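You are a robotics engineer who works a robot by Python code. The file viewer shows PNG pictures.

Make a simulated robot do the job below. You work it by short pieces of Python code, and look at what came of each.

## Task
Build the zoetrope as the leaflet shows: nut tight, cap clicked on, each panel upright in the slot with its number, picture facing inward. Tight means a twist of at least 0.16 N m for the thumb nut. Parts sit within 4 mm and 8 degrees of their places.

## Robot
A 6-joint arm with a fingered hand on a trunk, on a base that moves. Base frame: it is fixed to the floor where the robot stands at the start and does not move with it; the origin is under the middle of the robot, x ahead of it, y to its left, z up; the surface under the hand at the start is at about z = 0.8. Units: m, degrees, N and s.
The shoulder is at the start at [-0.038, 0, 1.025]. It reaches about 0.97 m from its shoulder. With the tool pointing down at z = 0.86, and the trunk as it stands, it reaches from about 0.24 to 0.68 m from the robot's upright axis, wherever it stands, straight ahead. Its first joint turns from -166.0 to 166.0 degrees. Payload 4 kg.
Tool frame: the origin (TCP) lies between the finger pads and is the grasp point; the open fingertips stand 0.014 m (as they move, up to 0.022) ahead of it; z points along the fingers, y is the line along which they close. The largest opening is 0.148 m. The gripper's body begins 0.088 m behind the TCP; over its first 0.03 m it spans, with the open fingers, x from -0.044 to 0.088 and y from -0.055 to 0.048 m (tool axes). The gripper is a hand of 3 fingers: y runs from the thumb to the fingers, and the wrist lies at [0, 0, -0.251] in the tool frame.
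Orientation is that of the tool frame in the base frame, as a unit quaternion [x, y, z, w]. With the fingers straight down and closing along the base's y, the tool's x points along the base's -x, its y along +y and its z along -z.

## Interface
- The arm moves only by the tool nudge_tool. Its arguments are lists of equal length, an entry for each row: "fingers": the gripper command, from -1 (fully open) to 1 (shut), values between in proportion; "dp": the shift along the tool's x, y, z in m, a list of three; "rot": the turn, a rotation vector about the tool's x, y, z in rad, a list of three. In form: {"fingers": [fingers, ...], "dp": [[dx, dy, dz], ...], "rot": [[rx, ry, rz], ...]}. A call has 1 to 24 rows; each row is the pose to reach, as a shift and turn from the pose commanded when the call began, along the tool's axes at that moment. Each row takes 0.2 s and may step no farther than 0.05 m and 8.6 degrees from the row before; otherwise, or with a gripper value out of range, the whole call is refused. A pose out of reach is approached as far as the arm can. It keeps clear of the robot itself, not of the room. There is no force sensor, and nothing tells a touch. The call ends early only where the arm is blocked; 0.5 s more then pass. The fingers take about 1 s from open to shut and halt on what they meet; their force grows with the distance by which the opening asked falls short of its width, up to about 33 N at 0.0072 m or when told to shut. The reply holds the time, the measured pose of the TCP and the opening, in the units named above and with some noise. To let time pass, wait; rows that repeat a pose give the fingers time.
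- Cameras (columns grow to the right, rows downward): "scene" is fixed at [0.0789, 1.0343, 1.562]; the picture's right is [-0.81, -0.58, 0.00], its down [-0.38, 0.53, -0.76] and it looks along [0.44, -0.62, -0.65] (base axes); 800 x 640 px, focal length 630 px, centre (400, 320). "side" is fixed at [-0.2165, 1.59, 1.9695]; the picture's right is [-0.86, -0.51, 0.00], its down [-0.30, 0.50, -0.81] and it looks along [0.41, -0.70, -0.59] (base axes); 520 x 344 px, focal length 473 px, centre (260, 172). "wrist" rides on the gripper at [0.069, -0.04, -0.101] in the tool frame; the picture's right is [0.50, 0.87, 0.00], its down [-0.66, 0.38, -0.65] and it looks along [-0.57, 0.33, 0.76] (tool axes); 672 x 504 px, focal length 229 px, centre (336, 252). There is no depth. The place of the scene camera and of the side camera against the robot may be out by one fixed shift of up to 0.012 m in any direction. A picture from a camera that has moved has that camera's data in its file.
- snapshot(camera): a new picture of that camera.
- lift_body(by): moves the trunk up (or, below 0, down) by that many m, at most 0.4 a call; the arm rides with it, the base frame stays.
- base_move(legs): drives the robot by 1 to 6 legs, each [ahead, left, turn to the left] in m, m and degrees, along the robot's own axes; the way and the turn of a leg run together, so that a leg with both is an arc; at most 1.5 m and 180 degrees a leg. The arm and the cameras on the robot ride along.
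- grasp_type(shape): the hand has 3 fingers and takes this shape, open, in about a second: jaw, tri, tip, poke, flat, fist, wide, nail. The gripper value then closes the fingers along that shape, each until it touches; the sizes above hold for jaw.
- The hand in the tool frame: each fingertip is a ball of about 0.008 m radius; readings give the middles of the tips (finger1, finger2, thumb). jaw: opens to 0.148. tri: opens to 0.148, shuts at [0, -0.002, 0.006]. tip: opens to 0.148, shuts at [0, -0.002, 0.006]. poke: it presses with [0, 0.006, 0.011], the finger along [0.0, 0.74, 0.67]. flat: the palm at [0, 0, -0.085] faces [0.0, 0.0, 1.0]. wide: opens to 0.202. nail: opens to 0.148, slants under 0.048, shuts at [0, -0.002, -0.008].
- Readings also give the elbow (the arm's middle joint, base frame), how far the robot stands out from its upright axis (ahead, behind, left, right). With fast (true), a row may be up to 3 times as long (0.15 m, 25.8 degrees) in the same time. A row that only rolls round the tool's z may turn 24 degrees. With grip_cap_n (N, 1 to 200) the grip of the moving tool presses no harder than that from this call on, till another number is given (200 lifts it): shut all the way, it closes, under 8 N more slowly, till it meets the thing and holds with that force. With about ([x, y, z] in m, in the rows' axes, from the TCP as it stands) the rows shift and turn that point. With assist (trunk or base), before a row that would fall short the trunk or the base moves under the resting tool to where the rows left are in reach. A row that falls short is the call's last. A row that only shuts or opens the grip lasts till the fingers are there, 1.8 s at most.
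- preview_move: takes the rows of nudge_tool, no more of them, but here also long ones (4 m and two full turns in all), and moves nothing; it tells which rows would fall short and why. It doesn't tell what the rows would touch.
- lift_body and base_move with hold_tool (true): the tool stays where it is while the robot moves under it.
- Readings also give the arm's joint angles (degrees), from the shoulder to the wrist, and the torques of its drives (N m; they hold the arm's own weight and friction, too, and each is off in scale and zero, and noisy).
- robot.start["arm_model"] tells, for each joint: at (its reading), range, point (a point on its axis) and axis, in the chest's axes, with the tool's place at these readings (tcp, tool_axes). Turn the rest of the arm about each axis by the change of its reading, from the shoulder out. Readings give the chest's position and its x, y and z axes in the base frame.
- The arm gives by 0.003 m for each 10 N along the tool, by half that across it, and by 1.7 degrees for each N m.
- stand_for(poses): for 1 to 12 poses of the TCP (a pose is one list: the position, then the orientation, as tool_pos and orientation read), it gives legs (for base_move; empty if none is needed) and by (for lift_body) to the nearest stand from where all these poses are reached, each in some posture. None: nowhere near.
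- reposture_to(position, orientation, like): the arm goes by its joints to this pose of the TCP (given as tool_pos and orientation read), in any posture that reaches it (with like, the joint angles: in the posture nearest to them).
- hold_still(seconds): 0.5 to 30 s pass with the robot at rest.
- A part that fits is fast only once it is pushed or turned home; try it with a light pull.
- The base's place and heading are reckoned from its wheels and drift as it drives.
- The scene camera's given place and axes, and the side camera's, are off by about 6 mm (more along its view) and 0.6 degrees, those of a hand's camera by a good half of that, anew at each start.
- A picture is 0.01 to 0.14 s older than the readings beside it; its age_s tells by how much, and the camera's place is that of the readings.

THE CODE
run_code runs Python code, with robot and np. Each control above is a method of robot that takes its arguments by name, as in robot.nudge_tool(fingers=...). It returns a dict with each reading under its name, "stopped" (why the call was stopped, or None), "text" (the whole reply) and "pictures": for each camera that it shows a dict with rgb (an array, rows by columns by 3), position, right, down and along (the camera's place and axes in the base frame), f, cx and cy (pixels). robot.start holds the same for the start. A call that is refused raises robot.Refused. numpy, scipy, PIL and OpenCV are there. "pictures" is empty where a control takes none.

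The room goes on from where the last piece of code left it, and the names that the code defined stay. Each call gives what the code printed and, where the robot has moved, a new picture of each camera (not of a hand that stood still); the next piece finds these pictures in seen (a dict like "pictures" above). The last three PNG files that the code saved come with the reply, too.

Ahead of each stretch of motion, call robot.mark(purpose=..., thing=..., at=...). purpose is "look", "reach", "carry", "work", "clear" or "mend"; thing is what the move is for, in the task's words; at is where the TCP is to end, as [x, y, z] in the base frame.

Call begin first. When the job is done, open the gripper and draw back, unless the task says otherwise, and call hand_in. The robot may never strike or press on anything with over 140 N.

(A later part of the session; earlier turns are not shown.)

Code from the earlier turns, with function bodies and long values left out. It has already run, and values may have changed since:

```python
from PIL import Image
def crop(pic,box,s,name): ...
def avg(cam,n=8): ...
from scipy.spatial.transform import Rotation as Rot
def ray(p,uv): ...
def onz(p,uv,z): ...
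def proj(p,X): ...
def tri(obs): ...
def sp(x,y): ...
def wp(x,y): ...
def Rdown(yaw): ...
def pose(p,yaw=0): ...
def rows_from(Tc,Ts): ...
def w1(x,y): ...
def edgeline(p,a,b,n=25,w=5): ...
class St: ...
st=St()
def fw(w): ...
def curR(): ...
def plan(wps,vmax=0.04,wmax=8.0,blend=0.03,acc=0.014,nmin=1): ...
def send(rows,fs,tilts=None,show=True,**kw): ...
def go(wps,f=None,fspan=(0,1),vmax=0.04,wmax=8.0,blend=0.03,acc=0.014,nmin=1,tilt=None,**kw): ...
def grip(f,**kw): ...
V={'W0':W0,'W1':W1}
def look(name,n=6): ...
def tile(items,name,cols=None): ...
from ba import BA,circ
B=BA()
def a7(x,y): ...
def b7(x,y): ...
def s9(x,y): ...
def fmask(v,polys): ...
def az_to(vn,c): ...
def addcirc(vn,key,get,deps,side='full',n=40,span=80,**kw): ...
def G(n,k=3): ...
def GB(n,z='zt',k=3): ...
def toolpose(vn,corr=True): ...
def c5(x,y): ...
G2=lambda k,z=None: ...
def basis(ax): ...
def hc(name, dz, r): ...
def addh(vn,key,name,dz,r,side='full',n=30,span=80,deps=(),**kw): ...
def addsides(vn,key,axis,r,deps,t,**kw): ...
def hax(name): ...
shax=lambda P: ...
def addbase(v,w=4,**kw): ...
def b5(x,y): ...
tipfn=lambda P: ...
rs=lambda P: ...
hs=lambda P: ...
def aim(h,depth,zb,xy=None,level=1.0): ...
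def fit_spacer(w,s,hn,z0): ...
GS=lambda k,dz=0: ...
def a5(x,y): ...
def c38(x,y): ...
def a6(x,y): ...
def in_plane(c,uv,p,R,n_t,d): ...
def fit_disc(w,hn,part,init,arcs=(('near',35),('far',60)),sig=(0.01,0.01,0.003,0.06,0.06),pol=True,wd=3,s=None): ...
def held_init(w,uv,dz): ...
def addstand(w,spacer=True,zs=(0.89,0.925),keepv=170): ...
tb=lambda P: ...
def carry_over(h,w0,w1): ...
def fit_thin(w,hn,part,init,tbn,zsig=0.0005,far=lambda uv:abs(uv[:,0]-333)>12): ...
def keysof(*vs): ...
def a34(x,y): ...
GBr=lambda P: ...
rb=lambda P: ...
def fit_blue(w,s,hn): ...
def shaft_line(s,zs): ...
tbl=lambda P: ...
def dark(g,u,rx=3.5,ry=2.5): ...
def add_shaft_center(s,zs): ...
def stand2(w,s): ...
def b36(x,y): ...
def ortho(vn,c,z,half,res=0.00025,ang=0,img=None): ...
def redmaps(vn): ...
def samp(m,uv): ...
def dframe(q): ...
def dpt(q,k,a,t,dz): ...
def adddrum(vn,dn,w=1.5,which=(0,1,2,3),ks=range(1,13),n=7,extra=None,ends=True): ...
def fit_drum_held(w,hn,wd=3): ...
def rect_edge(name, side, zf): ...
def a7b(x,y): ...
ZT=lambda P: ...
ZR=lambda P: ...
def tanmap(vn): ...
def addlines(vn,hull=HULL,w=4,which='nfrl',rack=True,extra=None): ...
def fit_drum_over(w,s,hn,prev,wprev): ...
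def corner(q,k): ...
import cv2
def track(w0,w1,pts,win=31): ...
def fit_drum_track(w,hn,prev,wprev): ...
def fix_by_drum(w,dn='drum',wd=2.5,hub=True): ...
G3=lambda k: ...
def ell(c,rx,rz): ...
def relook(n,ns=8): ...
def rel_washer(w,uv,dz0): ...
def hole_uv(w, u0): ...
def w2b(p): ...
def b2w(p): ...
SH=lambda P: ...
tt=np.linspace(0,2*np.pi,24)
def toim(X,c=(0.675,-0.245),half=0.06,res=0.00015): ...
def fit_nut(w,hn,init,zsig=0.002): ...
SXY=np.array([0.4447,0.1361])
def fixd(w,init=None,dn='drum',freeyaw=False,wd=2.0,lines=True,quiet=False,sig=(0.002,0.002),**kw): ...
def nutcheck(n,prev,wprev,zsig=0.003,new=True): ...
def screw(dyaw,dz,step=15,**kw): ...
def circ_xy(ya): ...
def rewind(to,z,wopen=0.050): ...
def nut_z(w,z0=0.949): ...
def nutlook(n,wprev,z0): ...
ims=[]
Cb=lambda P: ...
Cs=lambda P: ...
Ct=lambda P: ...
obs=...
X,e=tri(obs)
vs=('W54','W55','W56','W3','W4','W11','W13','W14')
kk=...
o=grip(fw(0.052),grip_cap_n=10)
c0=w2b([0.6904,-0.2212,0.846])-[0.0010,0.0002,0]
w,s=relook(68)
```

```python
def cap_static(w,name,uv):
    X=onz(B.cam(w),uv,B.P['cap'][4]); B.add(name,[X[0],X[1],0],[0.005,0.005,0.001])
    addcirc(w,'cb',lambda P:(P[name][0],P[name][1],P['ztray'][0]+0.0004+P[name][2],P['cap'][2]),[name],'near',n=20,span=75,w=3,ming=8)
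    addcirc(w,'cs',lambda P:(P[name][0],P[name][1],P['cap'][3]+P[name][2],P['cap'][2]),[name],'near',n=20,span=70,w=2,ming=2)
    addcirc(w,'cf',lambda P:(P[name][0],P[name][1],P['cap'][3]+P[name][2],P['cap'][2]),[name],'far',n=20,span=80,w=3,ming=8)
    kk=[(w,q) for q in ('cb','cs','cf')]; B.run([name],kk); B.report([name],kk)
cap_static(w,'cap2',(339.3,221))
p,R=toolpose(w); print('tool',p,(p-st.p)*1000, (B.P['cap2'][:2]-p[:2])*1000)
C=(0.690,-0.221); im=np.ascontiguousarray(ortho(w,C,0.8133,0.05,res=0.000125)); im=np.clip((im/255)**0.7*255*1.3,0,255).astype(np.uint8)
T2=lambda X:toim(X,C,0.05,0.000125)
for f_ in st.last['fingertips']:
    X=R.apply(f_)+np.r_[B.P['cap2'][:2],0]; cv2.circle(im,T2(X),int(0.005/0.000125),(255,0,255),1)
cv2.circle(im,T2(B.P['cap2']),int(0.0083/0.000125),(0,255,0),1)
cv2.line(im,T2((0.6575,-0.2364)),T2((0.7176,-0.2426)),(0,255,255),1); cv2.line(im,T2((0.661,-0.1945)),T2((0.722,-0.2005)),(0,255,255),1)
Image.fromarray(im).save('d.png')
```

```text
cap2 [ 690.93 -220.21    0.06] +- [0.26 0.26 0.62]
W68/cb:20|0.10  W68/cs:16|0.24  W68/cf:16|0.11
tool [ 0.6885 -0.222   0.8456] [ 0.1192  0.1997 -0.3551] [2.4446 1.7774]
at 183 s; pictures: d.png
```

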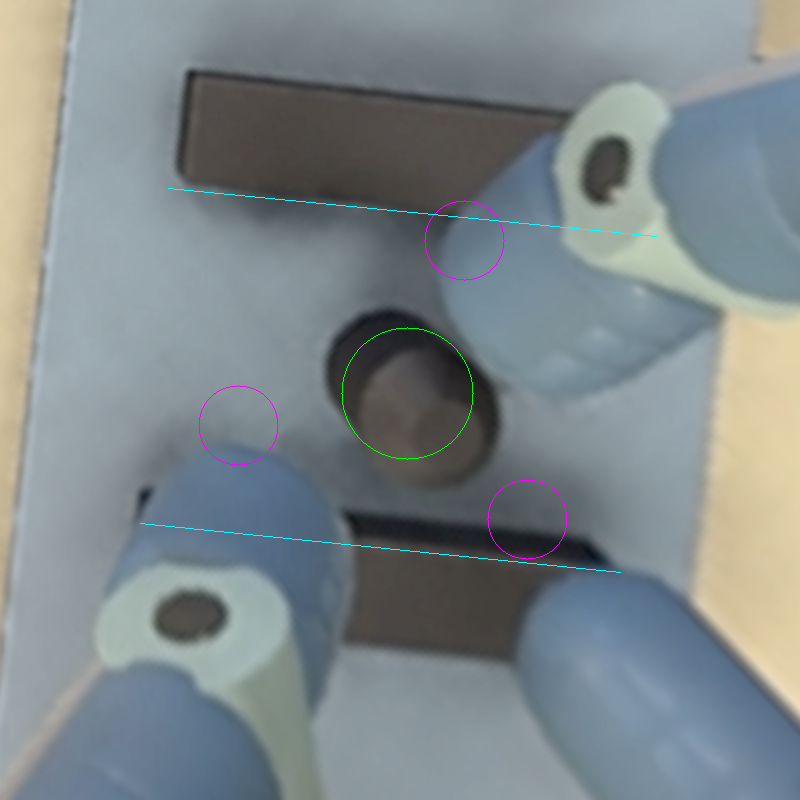

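```python
x,y=st.p[0]+0.0020,st.p[1]+0.0016
robot.mark(purpose='reach',thing='cap',at=[float(x),float(y),0.825])
send(np.array([[x,y,z,-79] for z in [0.843,0.837,0.831,0.827,0.8252]]),[fw(0.0225)]*5)
print(st.last['fingertips'],st.last['joint torques'])
w,s=relook(69)
cap_static(w,'cap3',proj(B.cam(w),np.r_[B.P['cap2'][:2],B.P['cap'][4]]))
p,R=toolpose(w); print('tool',p,(p-st.p)*1000, R.inv().apply(np.r_[B.P['cap3'][:2],B.P['cap'][3]+B.P['cap3'][2]]-p)*1000)
crop(V[w],(276,175,396,295),7,'d.png')
```

```text
t 184.1 cmd [ 0.6904 -0.2206  0.8252] yaw -79.0 err mm [-0.7  0.8  2.2] deg [ 0.34 -0.13  0.2 ] w 0.022 stop None
[[0.0156, 0.0081, 0.005], [-0.0153, 0.009, 0.0056], [0.0007, -0.0186, 0.0062]] [0.98, -27.02, 0.27, -4.26, -0.02, -0.07, -0.04]
cap3 [ 691.78 -218.62    0.48] +- [0.23 0.27 0.5 ]
W69/cb:19|0.15  W69/cs:15|0.10  W69/cf:19|0.09
tool [ 0.6923 -0.2191  0.8257] [1.9722 1.4597 0.5475] [ 0.5791 -0.4613  5.0017]
at 184 s; pictures: scene, wrist, side, d.png
```

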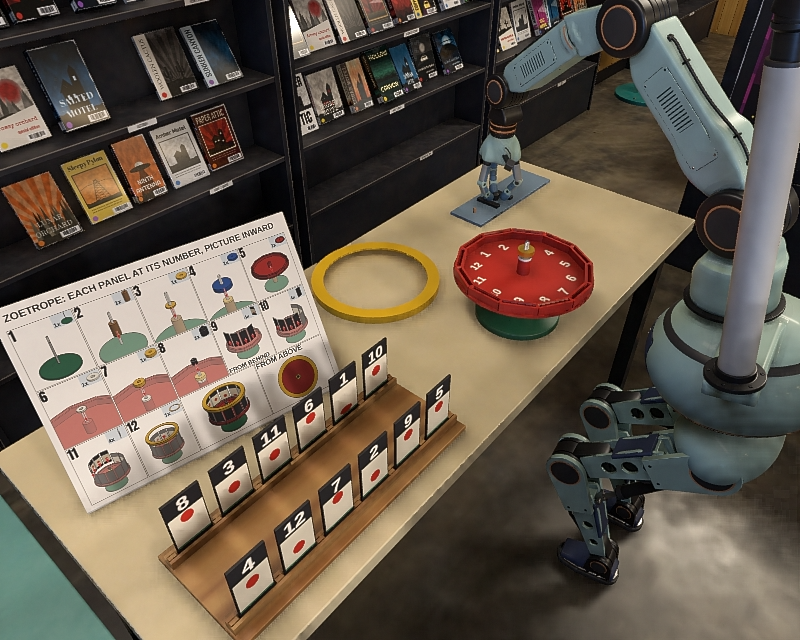

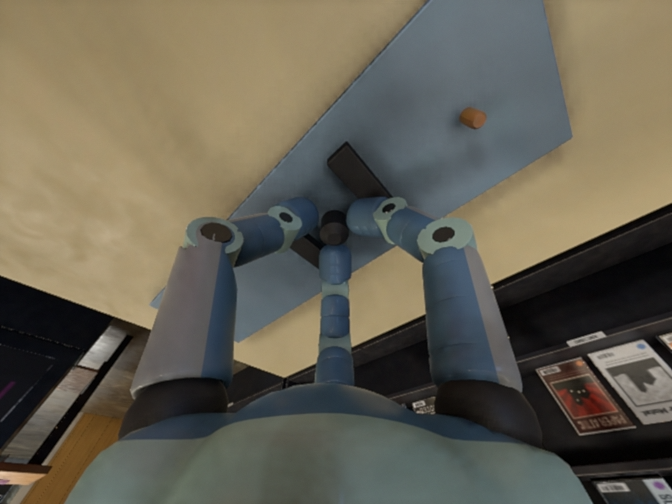

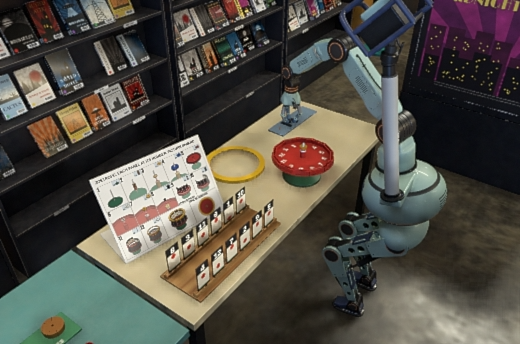

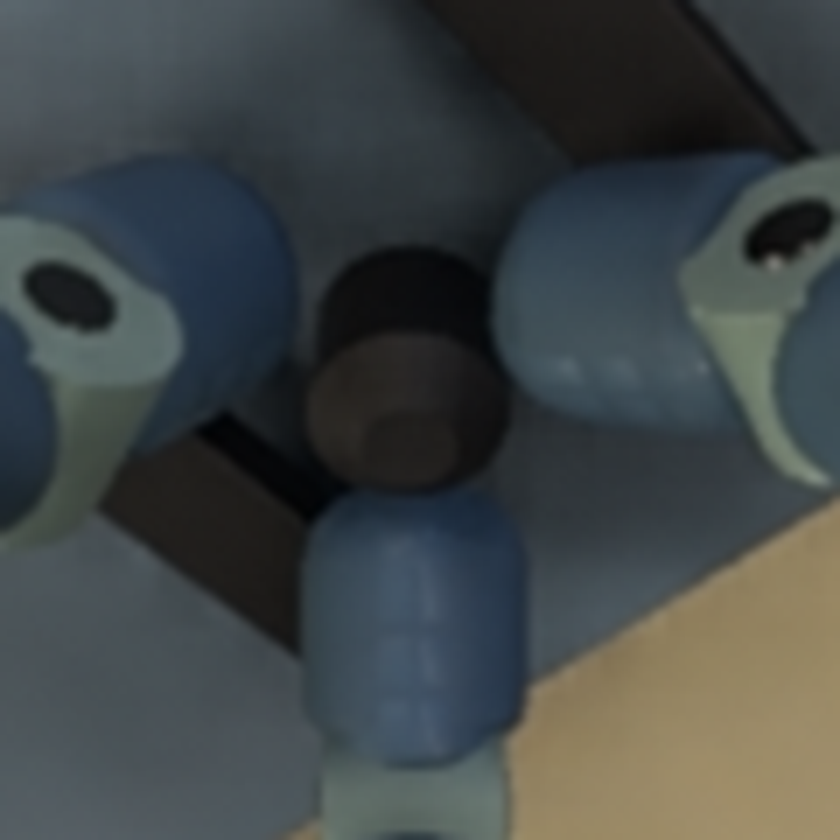

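```python
send(np.array([[x,y,z,-79] for z in [0.8232,0.8228,0.8228,0.8228,0.8228]]),[st.f,st.f,1,1,1],grip_cap_n=8)
print(st.last['fingertips'],st.last['joint torques'])
w,s=relook(70)
p,R=toolpose(w); print('tool',p,(p-st.p)*1000)
im=np.clip((V[w]['f32']/255)**0.6*255*1.4,0,255).astype(np.uint8); crop(im,(296,195,376,265),11,'d.png')
```

```text
t 185.6 cmd [ 0.6904 -0.2206  0.8228] yaw -79.0 err mm [-1.3  0.4 -1.3] deg [0.32 0.03 0.2 ] w 0.0155 stop None
[[0.0111, 0.007, 0.0038], [-0.0124, 0.0082, 0.0058], [-0.0005, -0.0138, 0.0053]] [1.16, -28.8, 0.49, -4.85, -0.1, 0.13, 0.02]
tool [ 0.6903 -0.221   0.8222] [-0.1019 -0.3669 -0.6292]
at 186 s; pictures: scene, wrist, side, d.png
```

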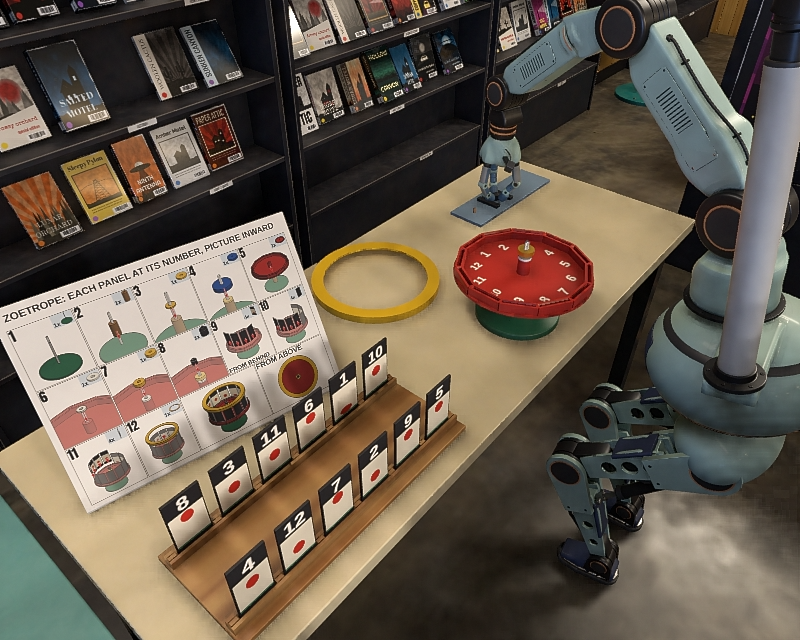

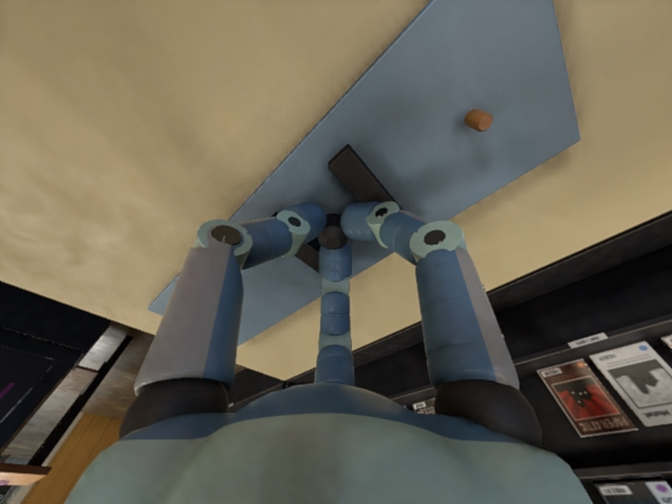

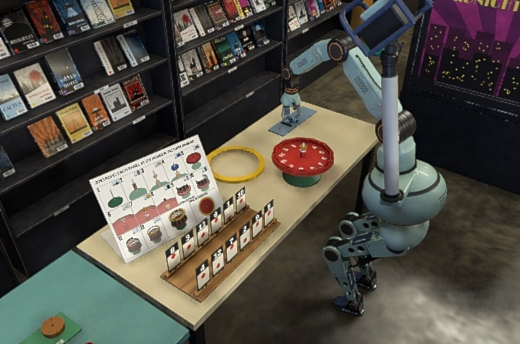

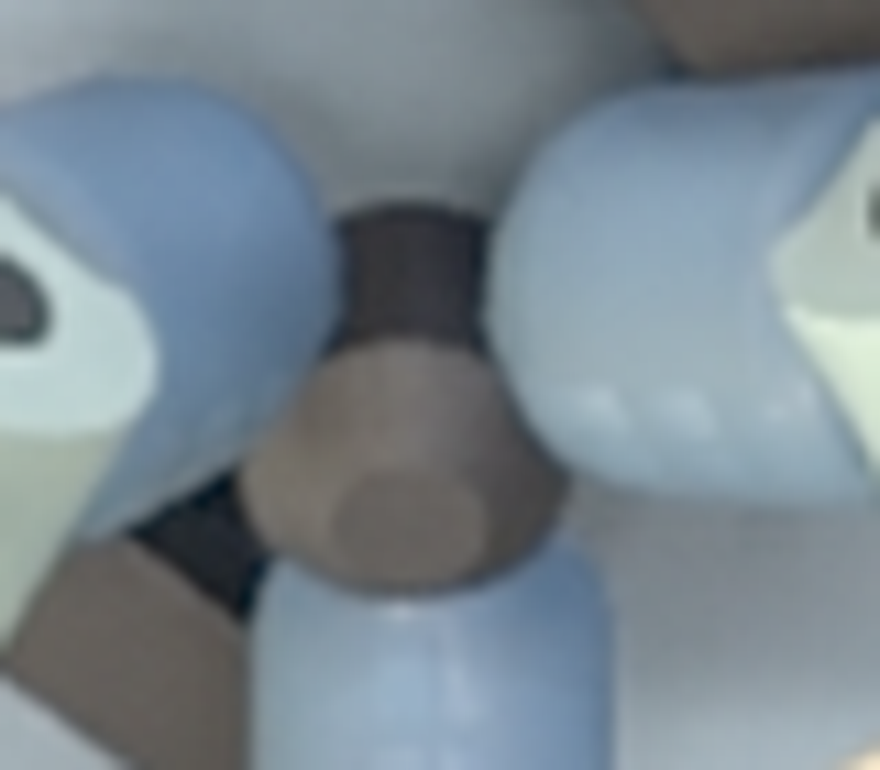

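```python
CH=B.P['cap'][3]-B.P['ztray'][0]-0.0004; CT=B.P['cap'][4]-B.P['cap'][3]; print(CH,CT)
def fit_cap(w,hn,init,zsig=0.0005,tsig=0.1):
    # held cap: (x,y,z) is the centre of its shoulder
    B.add(hn,init,[0.005,0.005,zsig,tsig,tsig])
    addh(w,'cb',hn,CH,B.P['cap'][2],'near',n=12,span=20,w=2.5,ming=3)
    addh(w,'cs',hn,0,B.P['cap'][2],'near',n=12,span=25,w=2,ming=1.5)
    addh(w,'cf',hn,0,B.P['cap'][2],'far',n=30,span=85,w=2,ming=4)
    addh(w,'ct',hn,-CT,B.P['cap'][5],'near',n=16,span=100,w=1.5,ming=0.8,sig=0.8)
    kk=[(w,q) for q in ('cb','cs','cf','ct')]; B.run([hn],kk); B.report([hn],kk)
    p,R=toolpose(w); print('in tool',R.inv().apply(B.P[hn][:3]-p)*1000)
fit_cap(w,'h70',np.r_[onz(B.cam(w),(332.9,237.3),0.8203),0,0])
p,R=toolpose(w); o=R.inv().apply(B.P['h70'][:3]-p)+[0,0.0005,0.0007]
YC=-79.
tgt=np.array([SXY[0]+0.0004,SXY[1]+0.0006,0.9627+0.006+CH])-Rdown(YC).apply(o); print(tgt)
robot.mark(purpose='carry',thing='cap',at=[float(v) for v in tgt])
go([([x,y,0.87],YC),([0.60,-0.08,0.975],YC),(tgt+[0.015,-0.022,0.012],YC),(tgt,YC)],vmax=0.042,blend=0.04,acc=0.010)
print(st.last['fingertips'],st.last['joint torques'])
w,s=relook(71); fixd(w); p,R=toolpose(w); print('tool',p,(p-st.p)*1000)
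fit_cap(w,'h71',carry_over(B.P['h70'],'W70',w),zsig=0.001)
aim(B.P['h71'],CH,B.P['ztip'][0],xy=SXY)
def capshow(w,s):
    im=B.draw(w,np.array((296,165,372,275)),8,extra=[circ(*SXY,B.P['ztip'][0],0.003,tt),circ(*SXY,0.9475,0.0149,tt)]); im=np.clip((im/255)**0.7*255*1.15,0,255).astype(np.uint8)
    tile([(im,(0,0,608,880),1),(V[s],(500,210,560,290),11)],'d.png')
capshow(w,s)
```

```text
0.013430743753132869 0.004381129607917034
h70 [ 689.2  -220.9   820.75    7.98    7.37] +- [ 0.18  0.21  0.36 15.13 14.04]
W70/cb:12|0.11  W70/cs:11|0.05  W70/cf:29|0.11  W70/ct:16|0.17
in tool [ 0.2511 -1.0337  1.4228]
[0.4457 0.1366 0.9843]
t 189.3 cmd [0.4457 0.1366 0.9843] yaw -79.0 err mm [-1.5 -1.6  0.3] deg [0.16 0.02 0.2 ] w 0.0154 stop None
[[0.0119, 0.007, 0.0048], [-0.0124, 0.0082, 0.0058], [-0.0005, -0.0138, 0.0053]] [-0.34, -14.09, -0.01, -6.23, -0.01, -0.04, -0.05]
(np.int64(175), 194)
n_W71 [-1.34 -1.74  0.96 -0.39  1.64 -1.08] +- [0.13 0.14 0.06 1.15 1.1  0.68]
W71/d0:50|0.08  W71/d1:45|0.24  W71/d2:32|0.09  W71/d3:42|0.10  W71/de1:12|0.17  W71/de-1:10|0.06
tool [0.4433 0.1341 0.9847] [-2.3501 -2.4222  0.4256]
h71 [443.08 134.64 982.88  42.5   42.72] +- [ 0.22  0.26  0.45 15.01 14.06]
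W71/cb:12|0.10  W71/cs:11|0.06  W71/cf:30|0.09  W71/ct:15|0.17
in tool [ 0.5401 -0.1377  1.8064]
mouth off mm [-2.19 -2.03  7.11] lean deg [2.44 2.45]
at 189 s; pictures: scene, wrist, side, d.png
```

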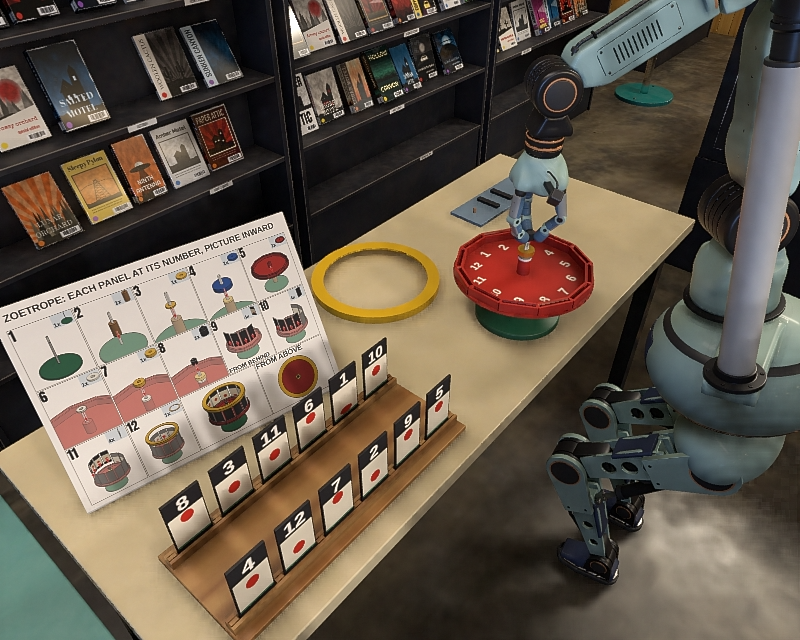

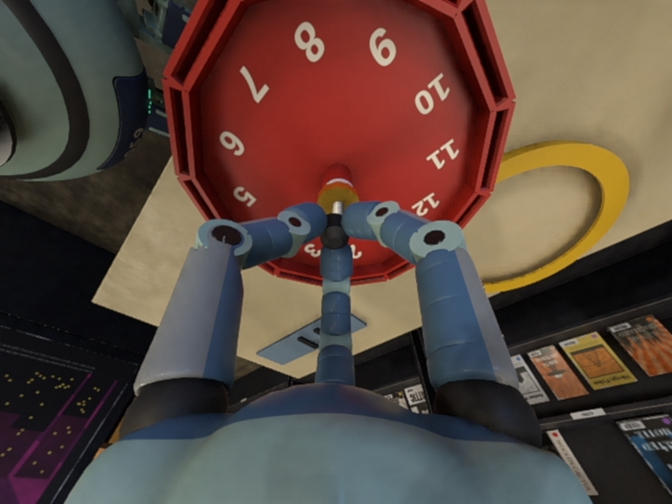

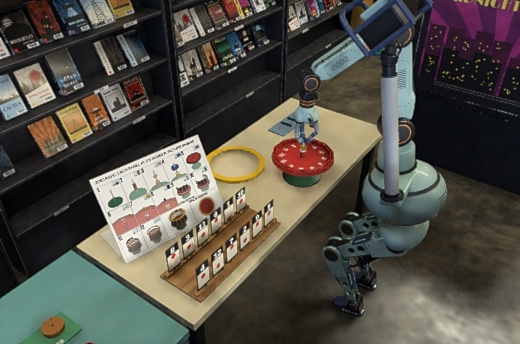

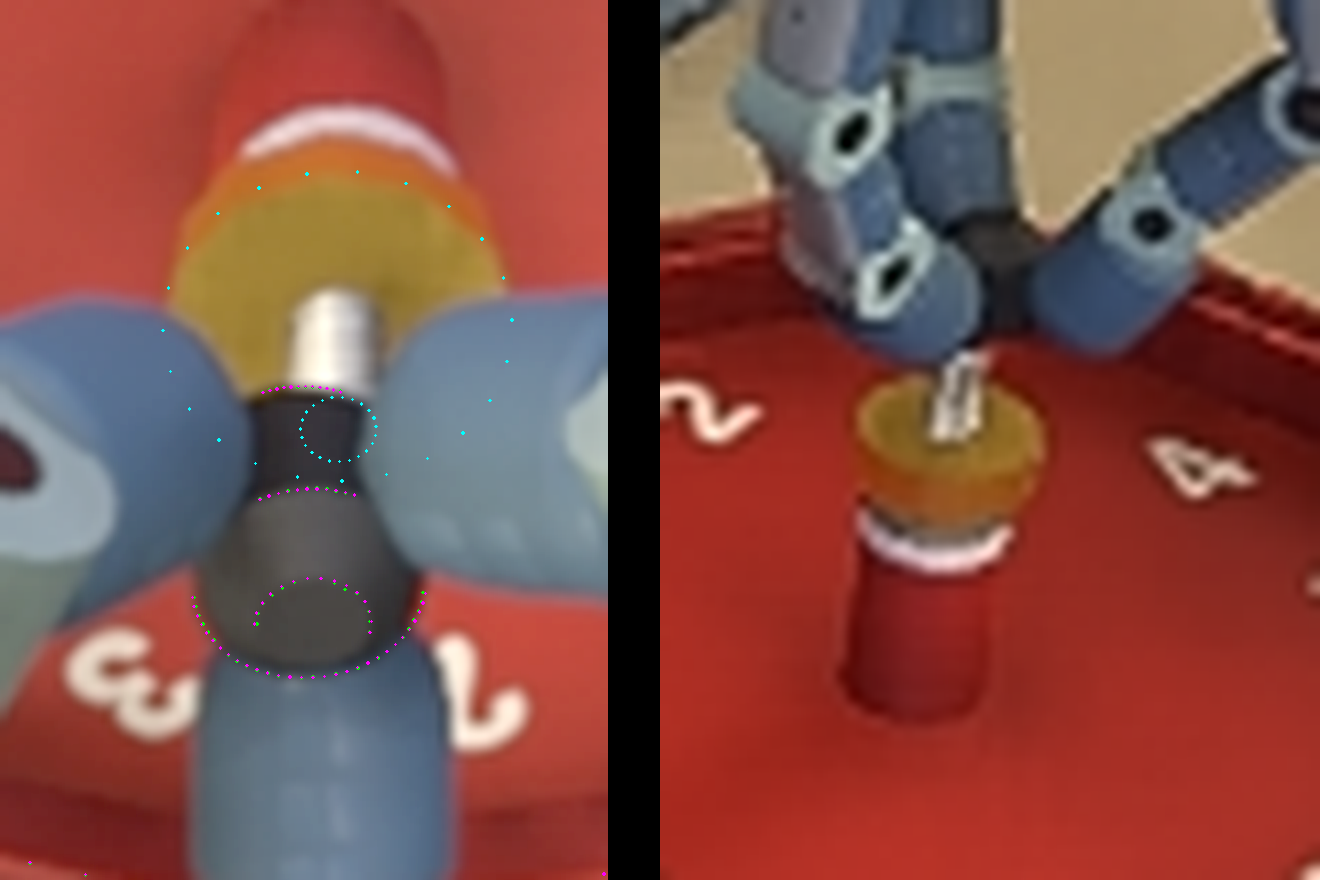

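```python
pc,tl=aim(B.P['h71'],CH,B.P['ztip'][0]+0.003,xy=SXY,level=0.75)
robot.mark(purpose='carry',thing='cap',at=[float(v) for v in pc])
go([(pc,YC)],tilt=tl,nmin=2,acc=0.004)
w,s=relook(72); fixd(w,B.P['n_W71']); p,R=toolpose(w); print('tool',p,(p-st.p)*1000)
fit_cap(w,'h72',carry_over(B.P['h71'],'W71',w),zsig=0.0005)
aim(B.P['h72'],CH,B.P['ztip'][0],xy=SXY); capshow(w,s)
```

```text
mouth off mm [-2.19 -2.03  4.11] lean deg [2.44 2.45]
t 190.1 cmd [0.4474 0.1381 0.9803] yaw -79.0 err mm [-0.6 -0.   1.1] deg [ 0.38 -0.    0.13] w 0.0154 stop None
(np.int64(182), 193)
n_W72 [-1.36 -1.3   0.14 -0.14  0.95 -0.26] +- [0.12 0.13 0.06 1.09 1.05 0.63]
W72/d0:51|0.07  W72/d1:43|0.20  W72/d2:34|0.11  W72/d3:42|0.08  W72/de1:12|0.06  W72/de-1:11|0.09
tool [0.4461 0.1363 0.9812] [-1.307  -1.7869  0.9353]
h72 [445.86 136.92 979.53  14.72  10.24] +- [ 0.19  0.2   0.36 14.58 14.69]
W72/cb:12|0.13  W72/cs:12|0.07  W72/cf:30|0.13  W72/ct:16|0.25
in tool [ 0.5756 -0.164   1.7292]
mouth off mm [0.96 0.68 3.74] lean deg [0.84 0.59]
at 190 s; pictures: scene, wrist, side, d.png
```

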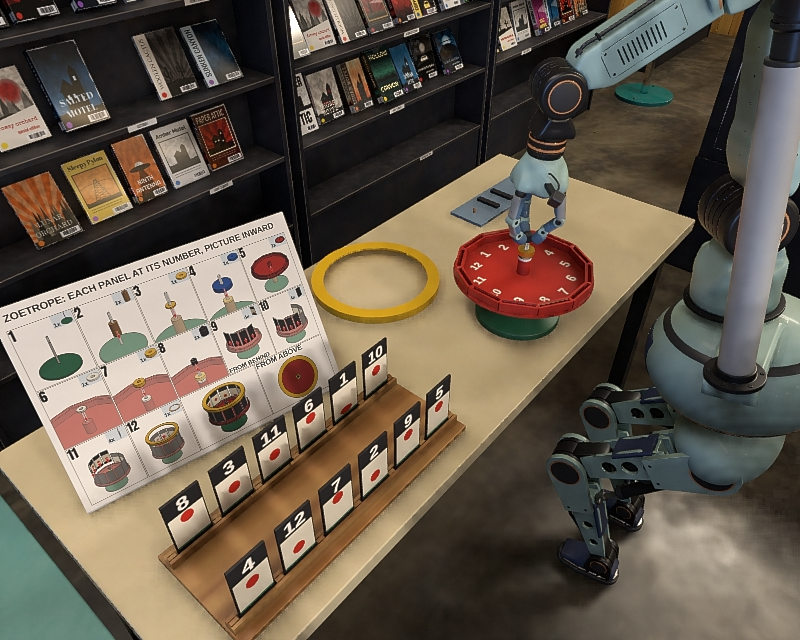

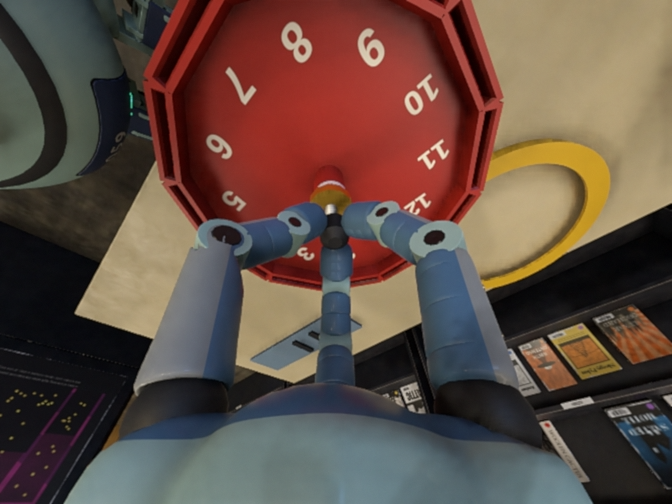

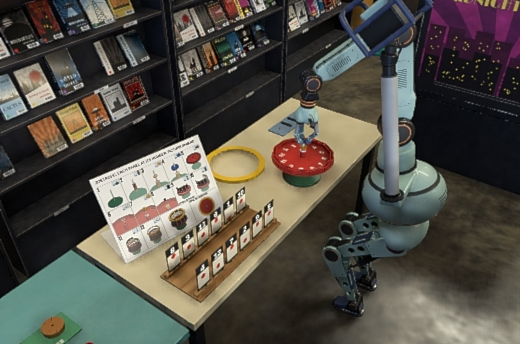

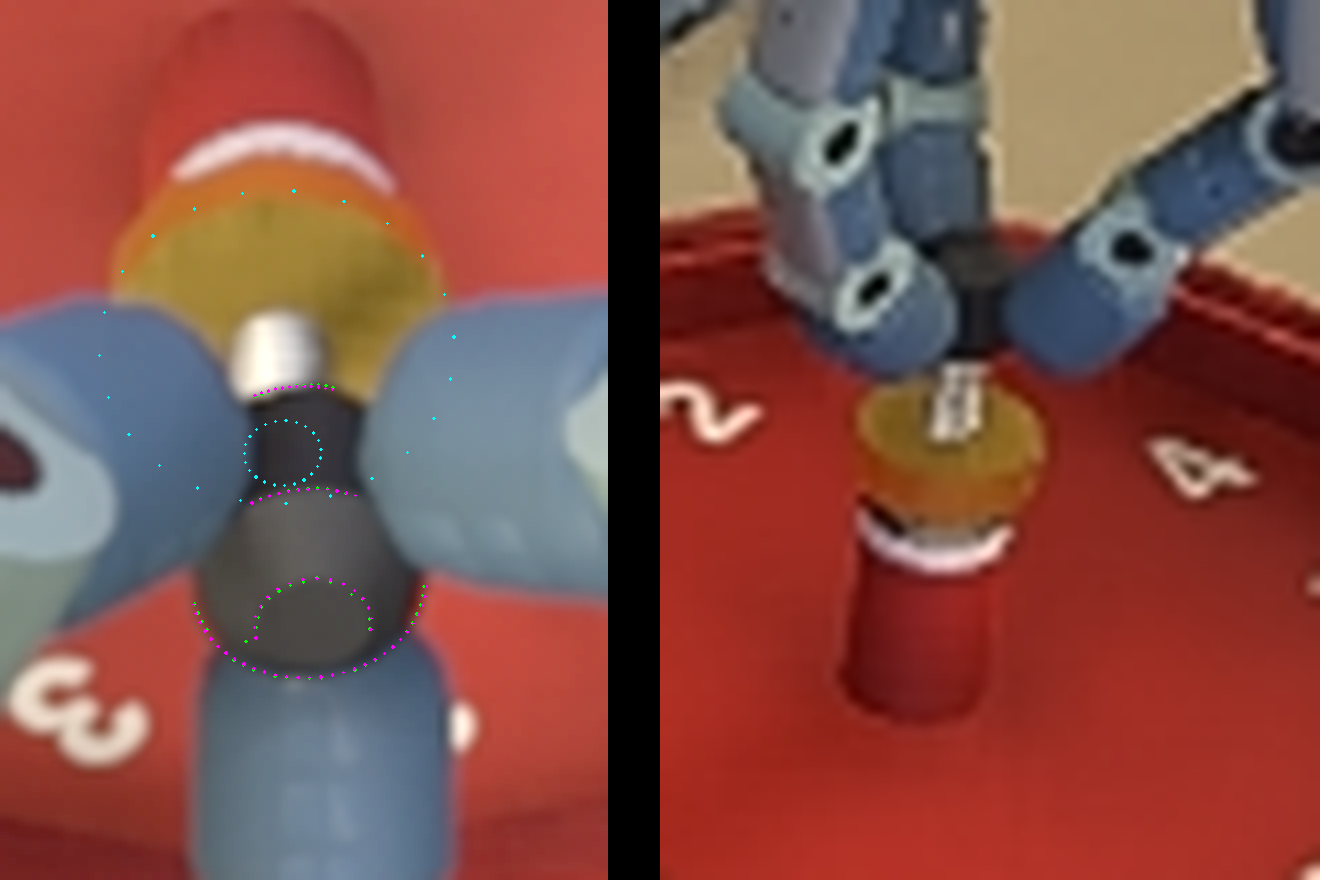

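```python
p0=st.p+[-0.0004,-0.0009,0]
robot.mark(purpose='carry',thing='cap',at=[float(p0[0]),float(p0[1]),float(p0[2]-0.008)])
send(np.array([np.r_[p0+[0,0,dz],YC] for dz in (-0.001,-0.003,-0.0055,-0.008)]),[1]*4)
print(st.last['fingertips'],st.last['joint torques'])
def capcheck(n,zsig=0.0015):
    w,s=relook(n); fixd(w,B.P['n_W%d'%(n-1)]); p,R=toolpose(w); print('tool',p,(p-st.p)*1000)
    fit_cap(w,'h%d'%n,carry_over(B.P['h%d'%(n-1)],'W%d'%(n-1),w),zsig=zsig)
    aim(B.P['h%d'%n],CH,B.P['ztip'][0],xy=SXY); capshow(w,s); return w,s
w,s=capcheck(73)
```

```text
t 191.2 cmd [0.447  0.1372 0.9723] yaw -79.0 err mm [-1.1 -1.2  0.9] deg [0.36 0.15 0.38] w 0.0148 stop None
[[0.0108, 0.007, 0.0051], [-0.0124, 0.0082, 0.0058], [-0.0005, -0.0138, 0.0053]] [-0.43, -12.35, -0.17, -6.31, -0.15, -0.04, -0.05]
(np.int64(182), 195)
n_W73 [-1.73 -1.09  0.88  0.72  1.84 -0.75] +- [0.12 0.12 0.05 1.06 1.03 0.68]
W73/d0:52|0.09  W73/d1:46|0.22  W73/d2:32|0.10  W73/d3:43|0.09  W73/de1:11|0.18  W73/de-1:11|0.08
tool [0.4452 0.1352 0.9729] [-1.7976 -1.9965  0.566 ]
h73 [445.18 135.69 971.07  27.88  -8.68] +- [ 0.25  0.26  0.48 14.53 14.48]
W73/cb:12|0.09  W73/cs:12|0.12  W73/cf:30|0.12  W73/ct:16|0.20
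in tool [0.4168 0.0197 1.824 ]
mouth off mm [ 0.11 -0.29 -4.72] lean deg [ 1.6 -0.5]
at 191 s; pictures: scene, wrist, side, d.png
```

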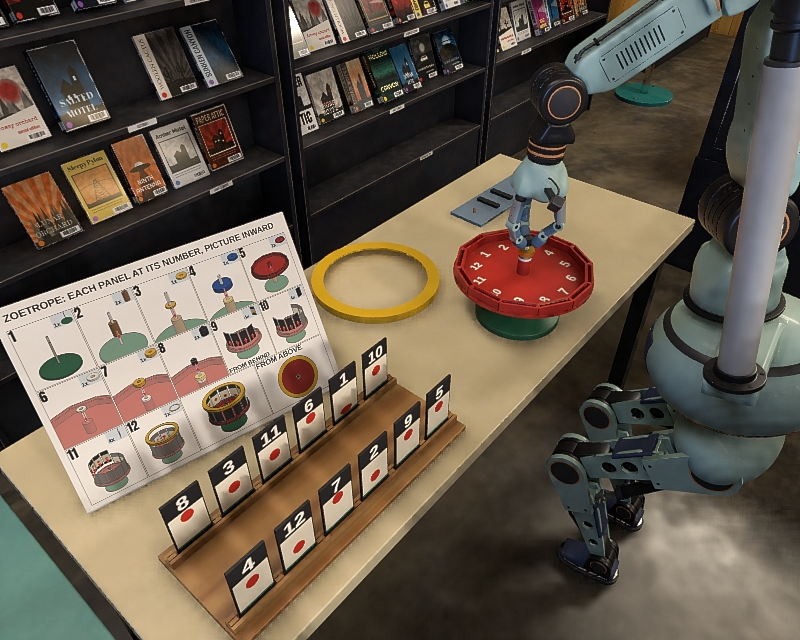

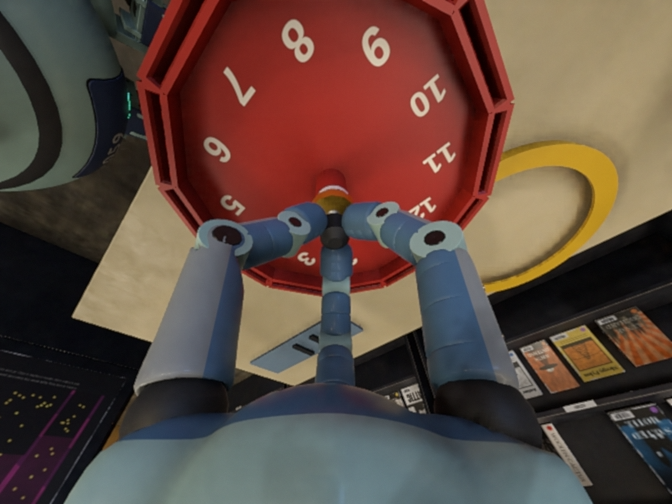

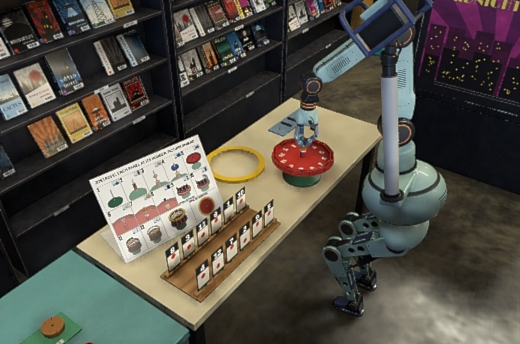

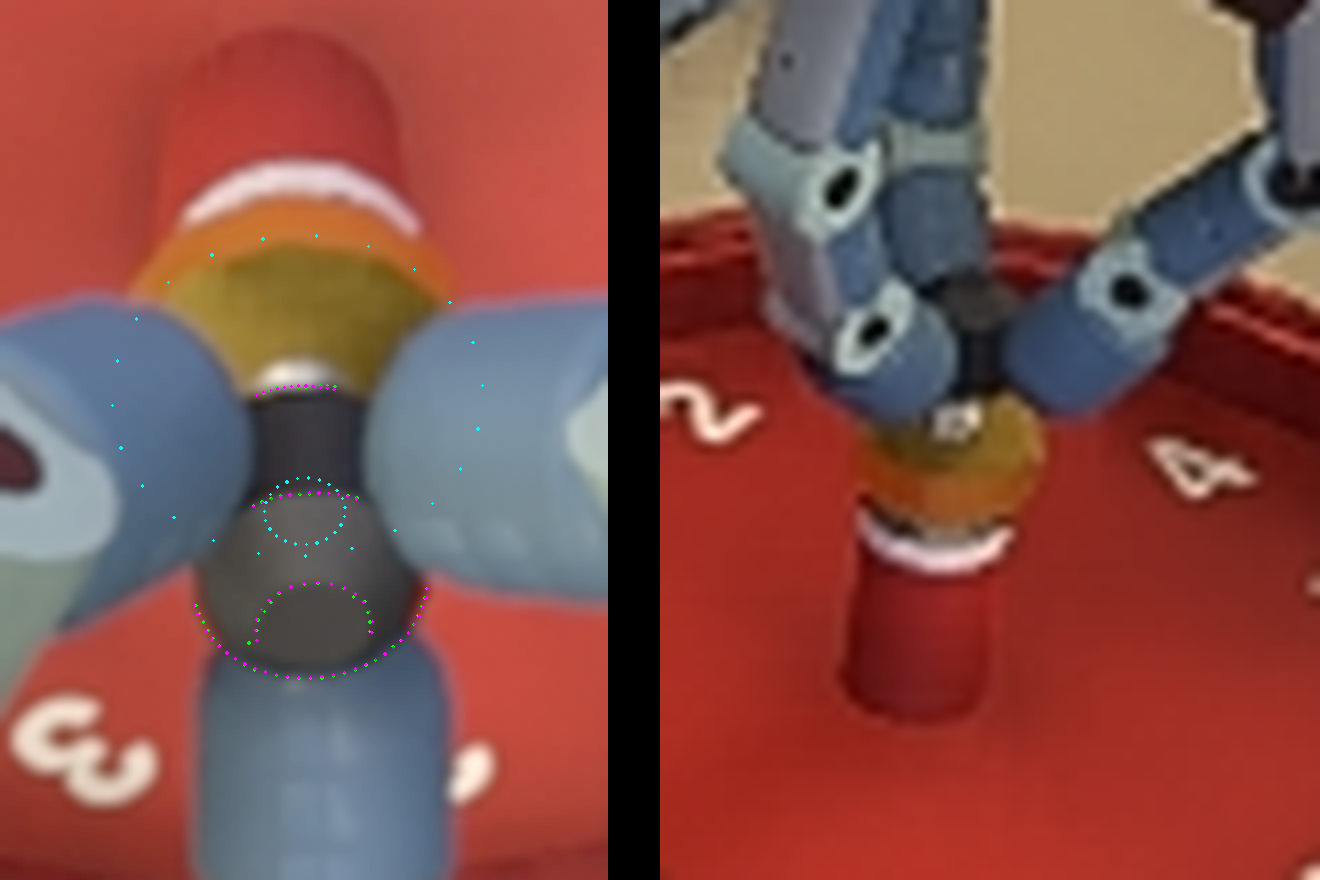

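```python
p0=st.p.copy(); tl=Rot.from_rotvec(st.tilt.as_rotvec()*0.65)
robot.mark(purpose='work',thing='cap',at=[float(p0[0]),float(p0[1]),0.964])
o=send(np.array([np.r_[p0+[0,0,dz],YC] for dz in (-0.0005,-0.0025,-0.005)]),[1]*3,tilts=[tl]*3,grip_cap_n=22)
print(st.last['fingertips'],st.last['joint torques'])
w,s=capcheck(74,zsig=0.002)
```

```text
t 192.1 cmd [0.447  0.1372 0.9673] yaw -79.0 err mm [-1.8 -1.   0.3] deg [ 0.24 -0.14  0.2 ] w 0.0144 stop None
[[0.0099, 0.006, 0.004], [-0.0124, 0.0074, 0.0058], [0.0007, -0.0114, 0.0049]] [0.69, -11.42, 0.17, -4.44, -0.44, 0.33, -0.06]
(np.int64(184), 197)
n_W74 [-1.12 -1.62  1.61 -0.29  1.64  0.68] +- [0.12 0.11 0.05 1.02 1.04 0.72]
W74/d0:53|0.08  W74/d1:49|0.17  W74/d2:32|0.08  W74/d3:43|0.09  W74/de1:9|0.11  W74/de-1:11|0.05
tool [0.4451 0.1355 0.9688] [-1.858  -1.6765  1.5168]
h74 [444.94 135.78 969.16   0.59   0.91] +- [ 0.26  0.28  0.49 14.71 14.82]
W74/cb:12|0.11  W74/cs:12|0.10  W74/cf:28|0.07  W74/ct:15|0.09
in tool [ 0.2832 -0.1308 -0.3331]
mouth off mm [ 0.23 -0.34 -6.63] lean deg [0.03 0.05]
at 192 s; pictures: scene, wrist, side, d.png
```

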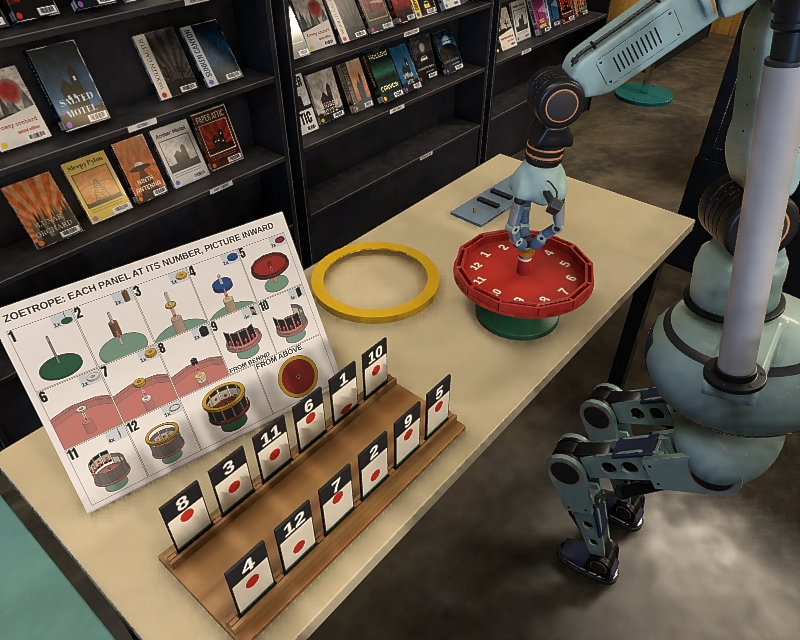

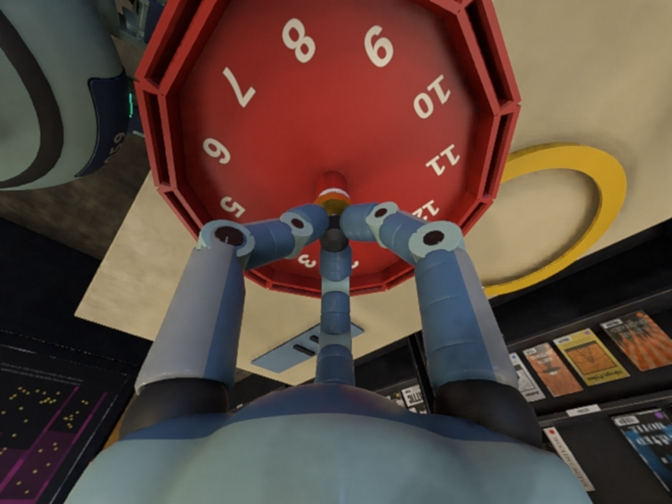

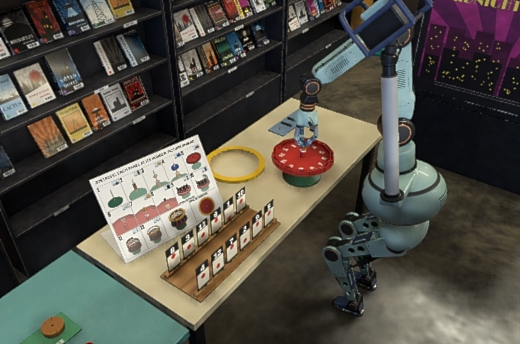

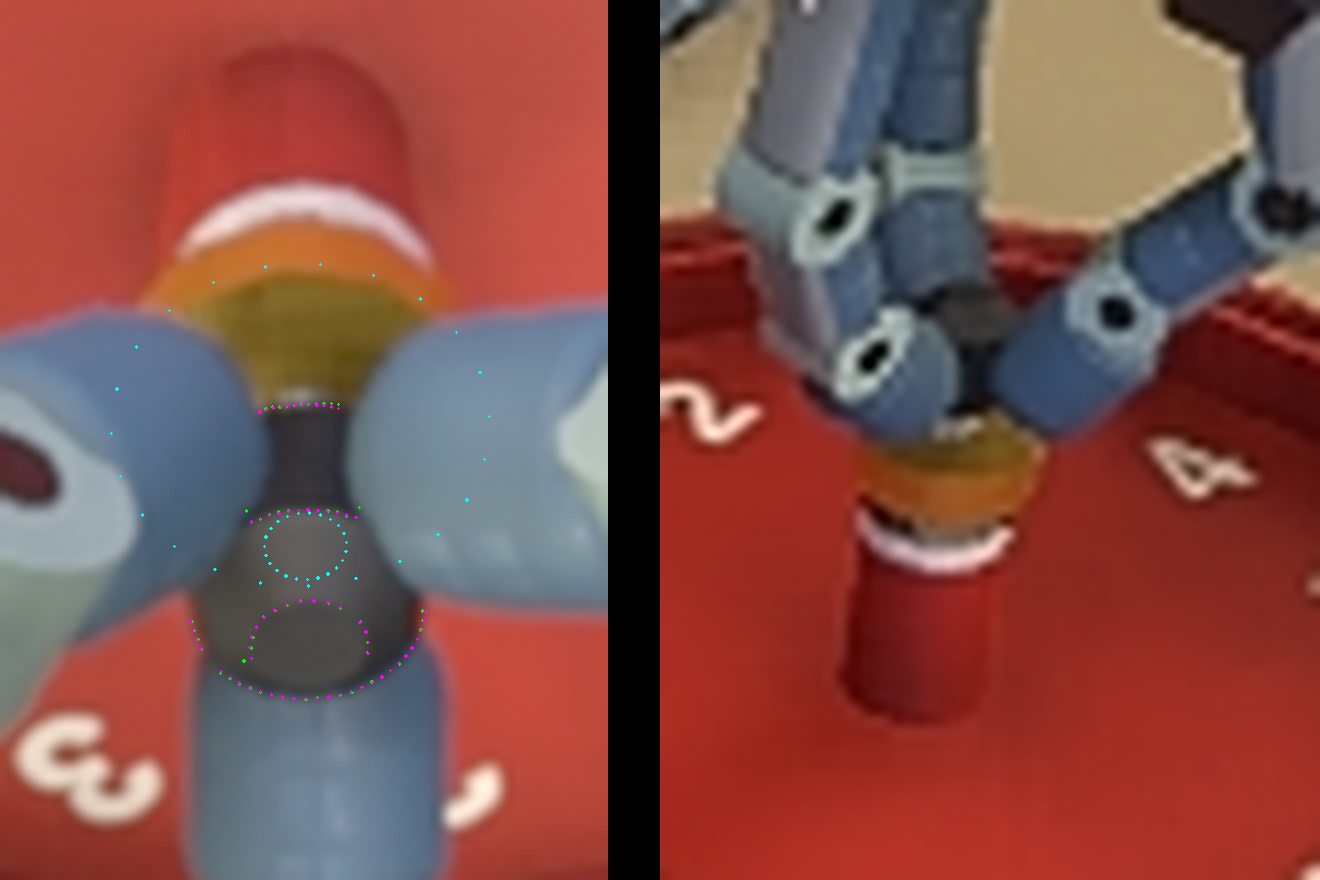

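```python
p0=st.p.copy()
o=send(np.array([np.r_[p0+[0,0,dz],YC] for dz in (-0.0025,-0.005)]),[1]*2,grip_cap_n=28)
print(st.last['fingertips'],st.last['joint torques'])
w,s=capcheck(75,zsig=0.003)
```

```text
t 192.9 cmd [0.447  0.1372 0.9623] yaw -79.0 err mm [-2.5 -0.5  4.5] deg [ 0.4  -0.13  0.2 ] w 0.0156 stop None
[[0.0113, 0.0059, 0.0042], [-0.0111, 0.0085, 0.004], [-0.0002, -0.0106, 0.0036]] [1.67, -8.67, -0.12, -3.73, -0.67, -0.01, -0.01]
(np.int64(181), 191)
n_W75 [-0.57 -0.05 -0.24  0.07  1.77  0.91] +- [0.11 0.11 0.05 1.   1.02 0.7 ]
W75/d0:51|0.08  W75/d1:49|0.17  W75/d2:34|0.09  W75/d3:43|0.09  W75/de1:10|0.16  W75/de-1:11|0.07
tool [0.4445 0.1358 0.9663] [-2.5163 -1.3958  4.01  ]
h75 [444.62 136.45 968.28   2.14  -4.23] +- [ 0.25  0.27  0.47 14.18 14.45]
W75/cb:12|0.09  W75/cs:11|0.06  W75/cf:30|0.06  W75/ct:15|0.07
in tool [ 0.6365  0.3119 -1.9408]
mouth off mm [-0.11  0.4  -7.51] lean deg [ 0.12 -0.24]
at 193 s; pictures: scene, wrist, side, d.png
```

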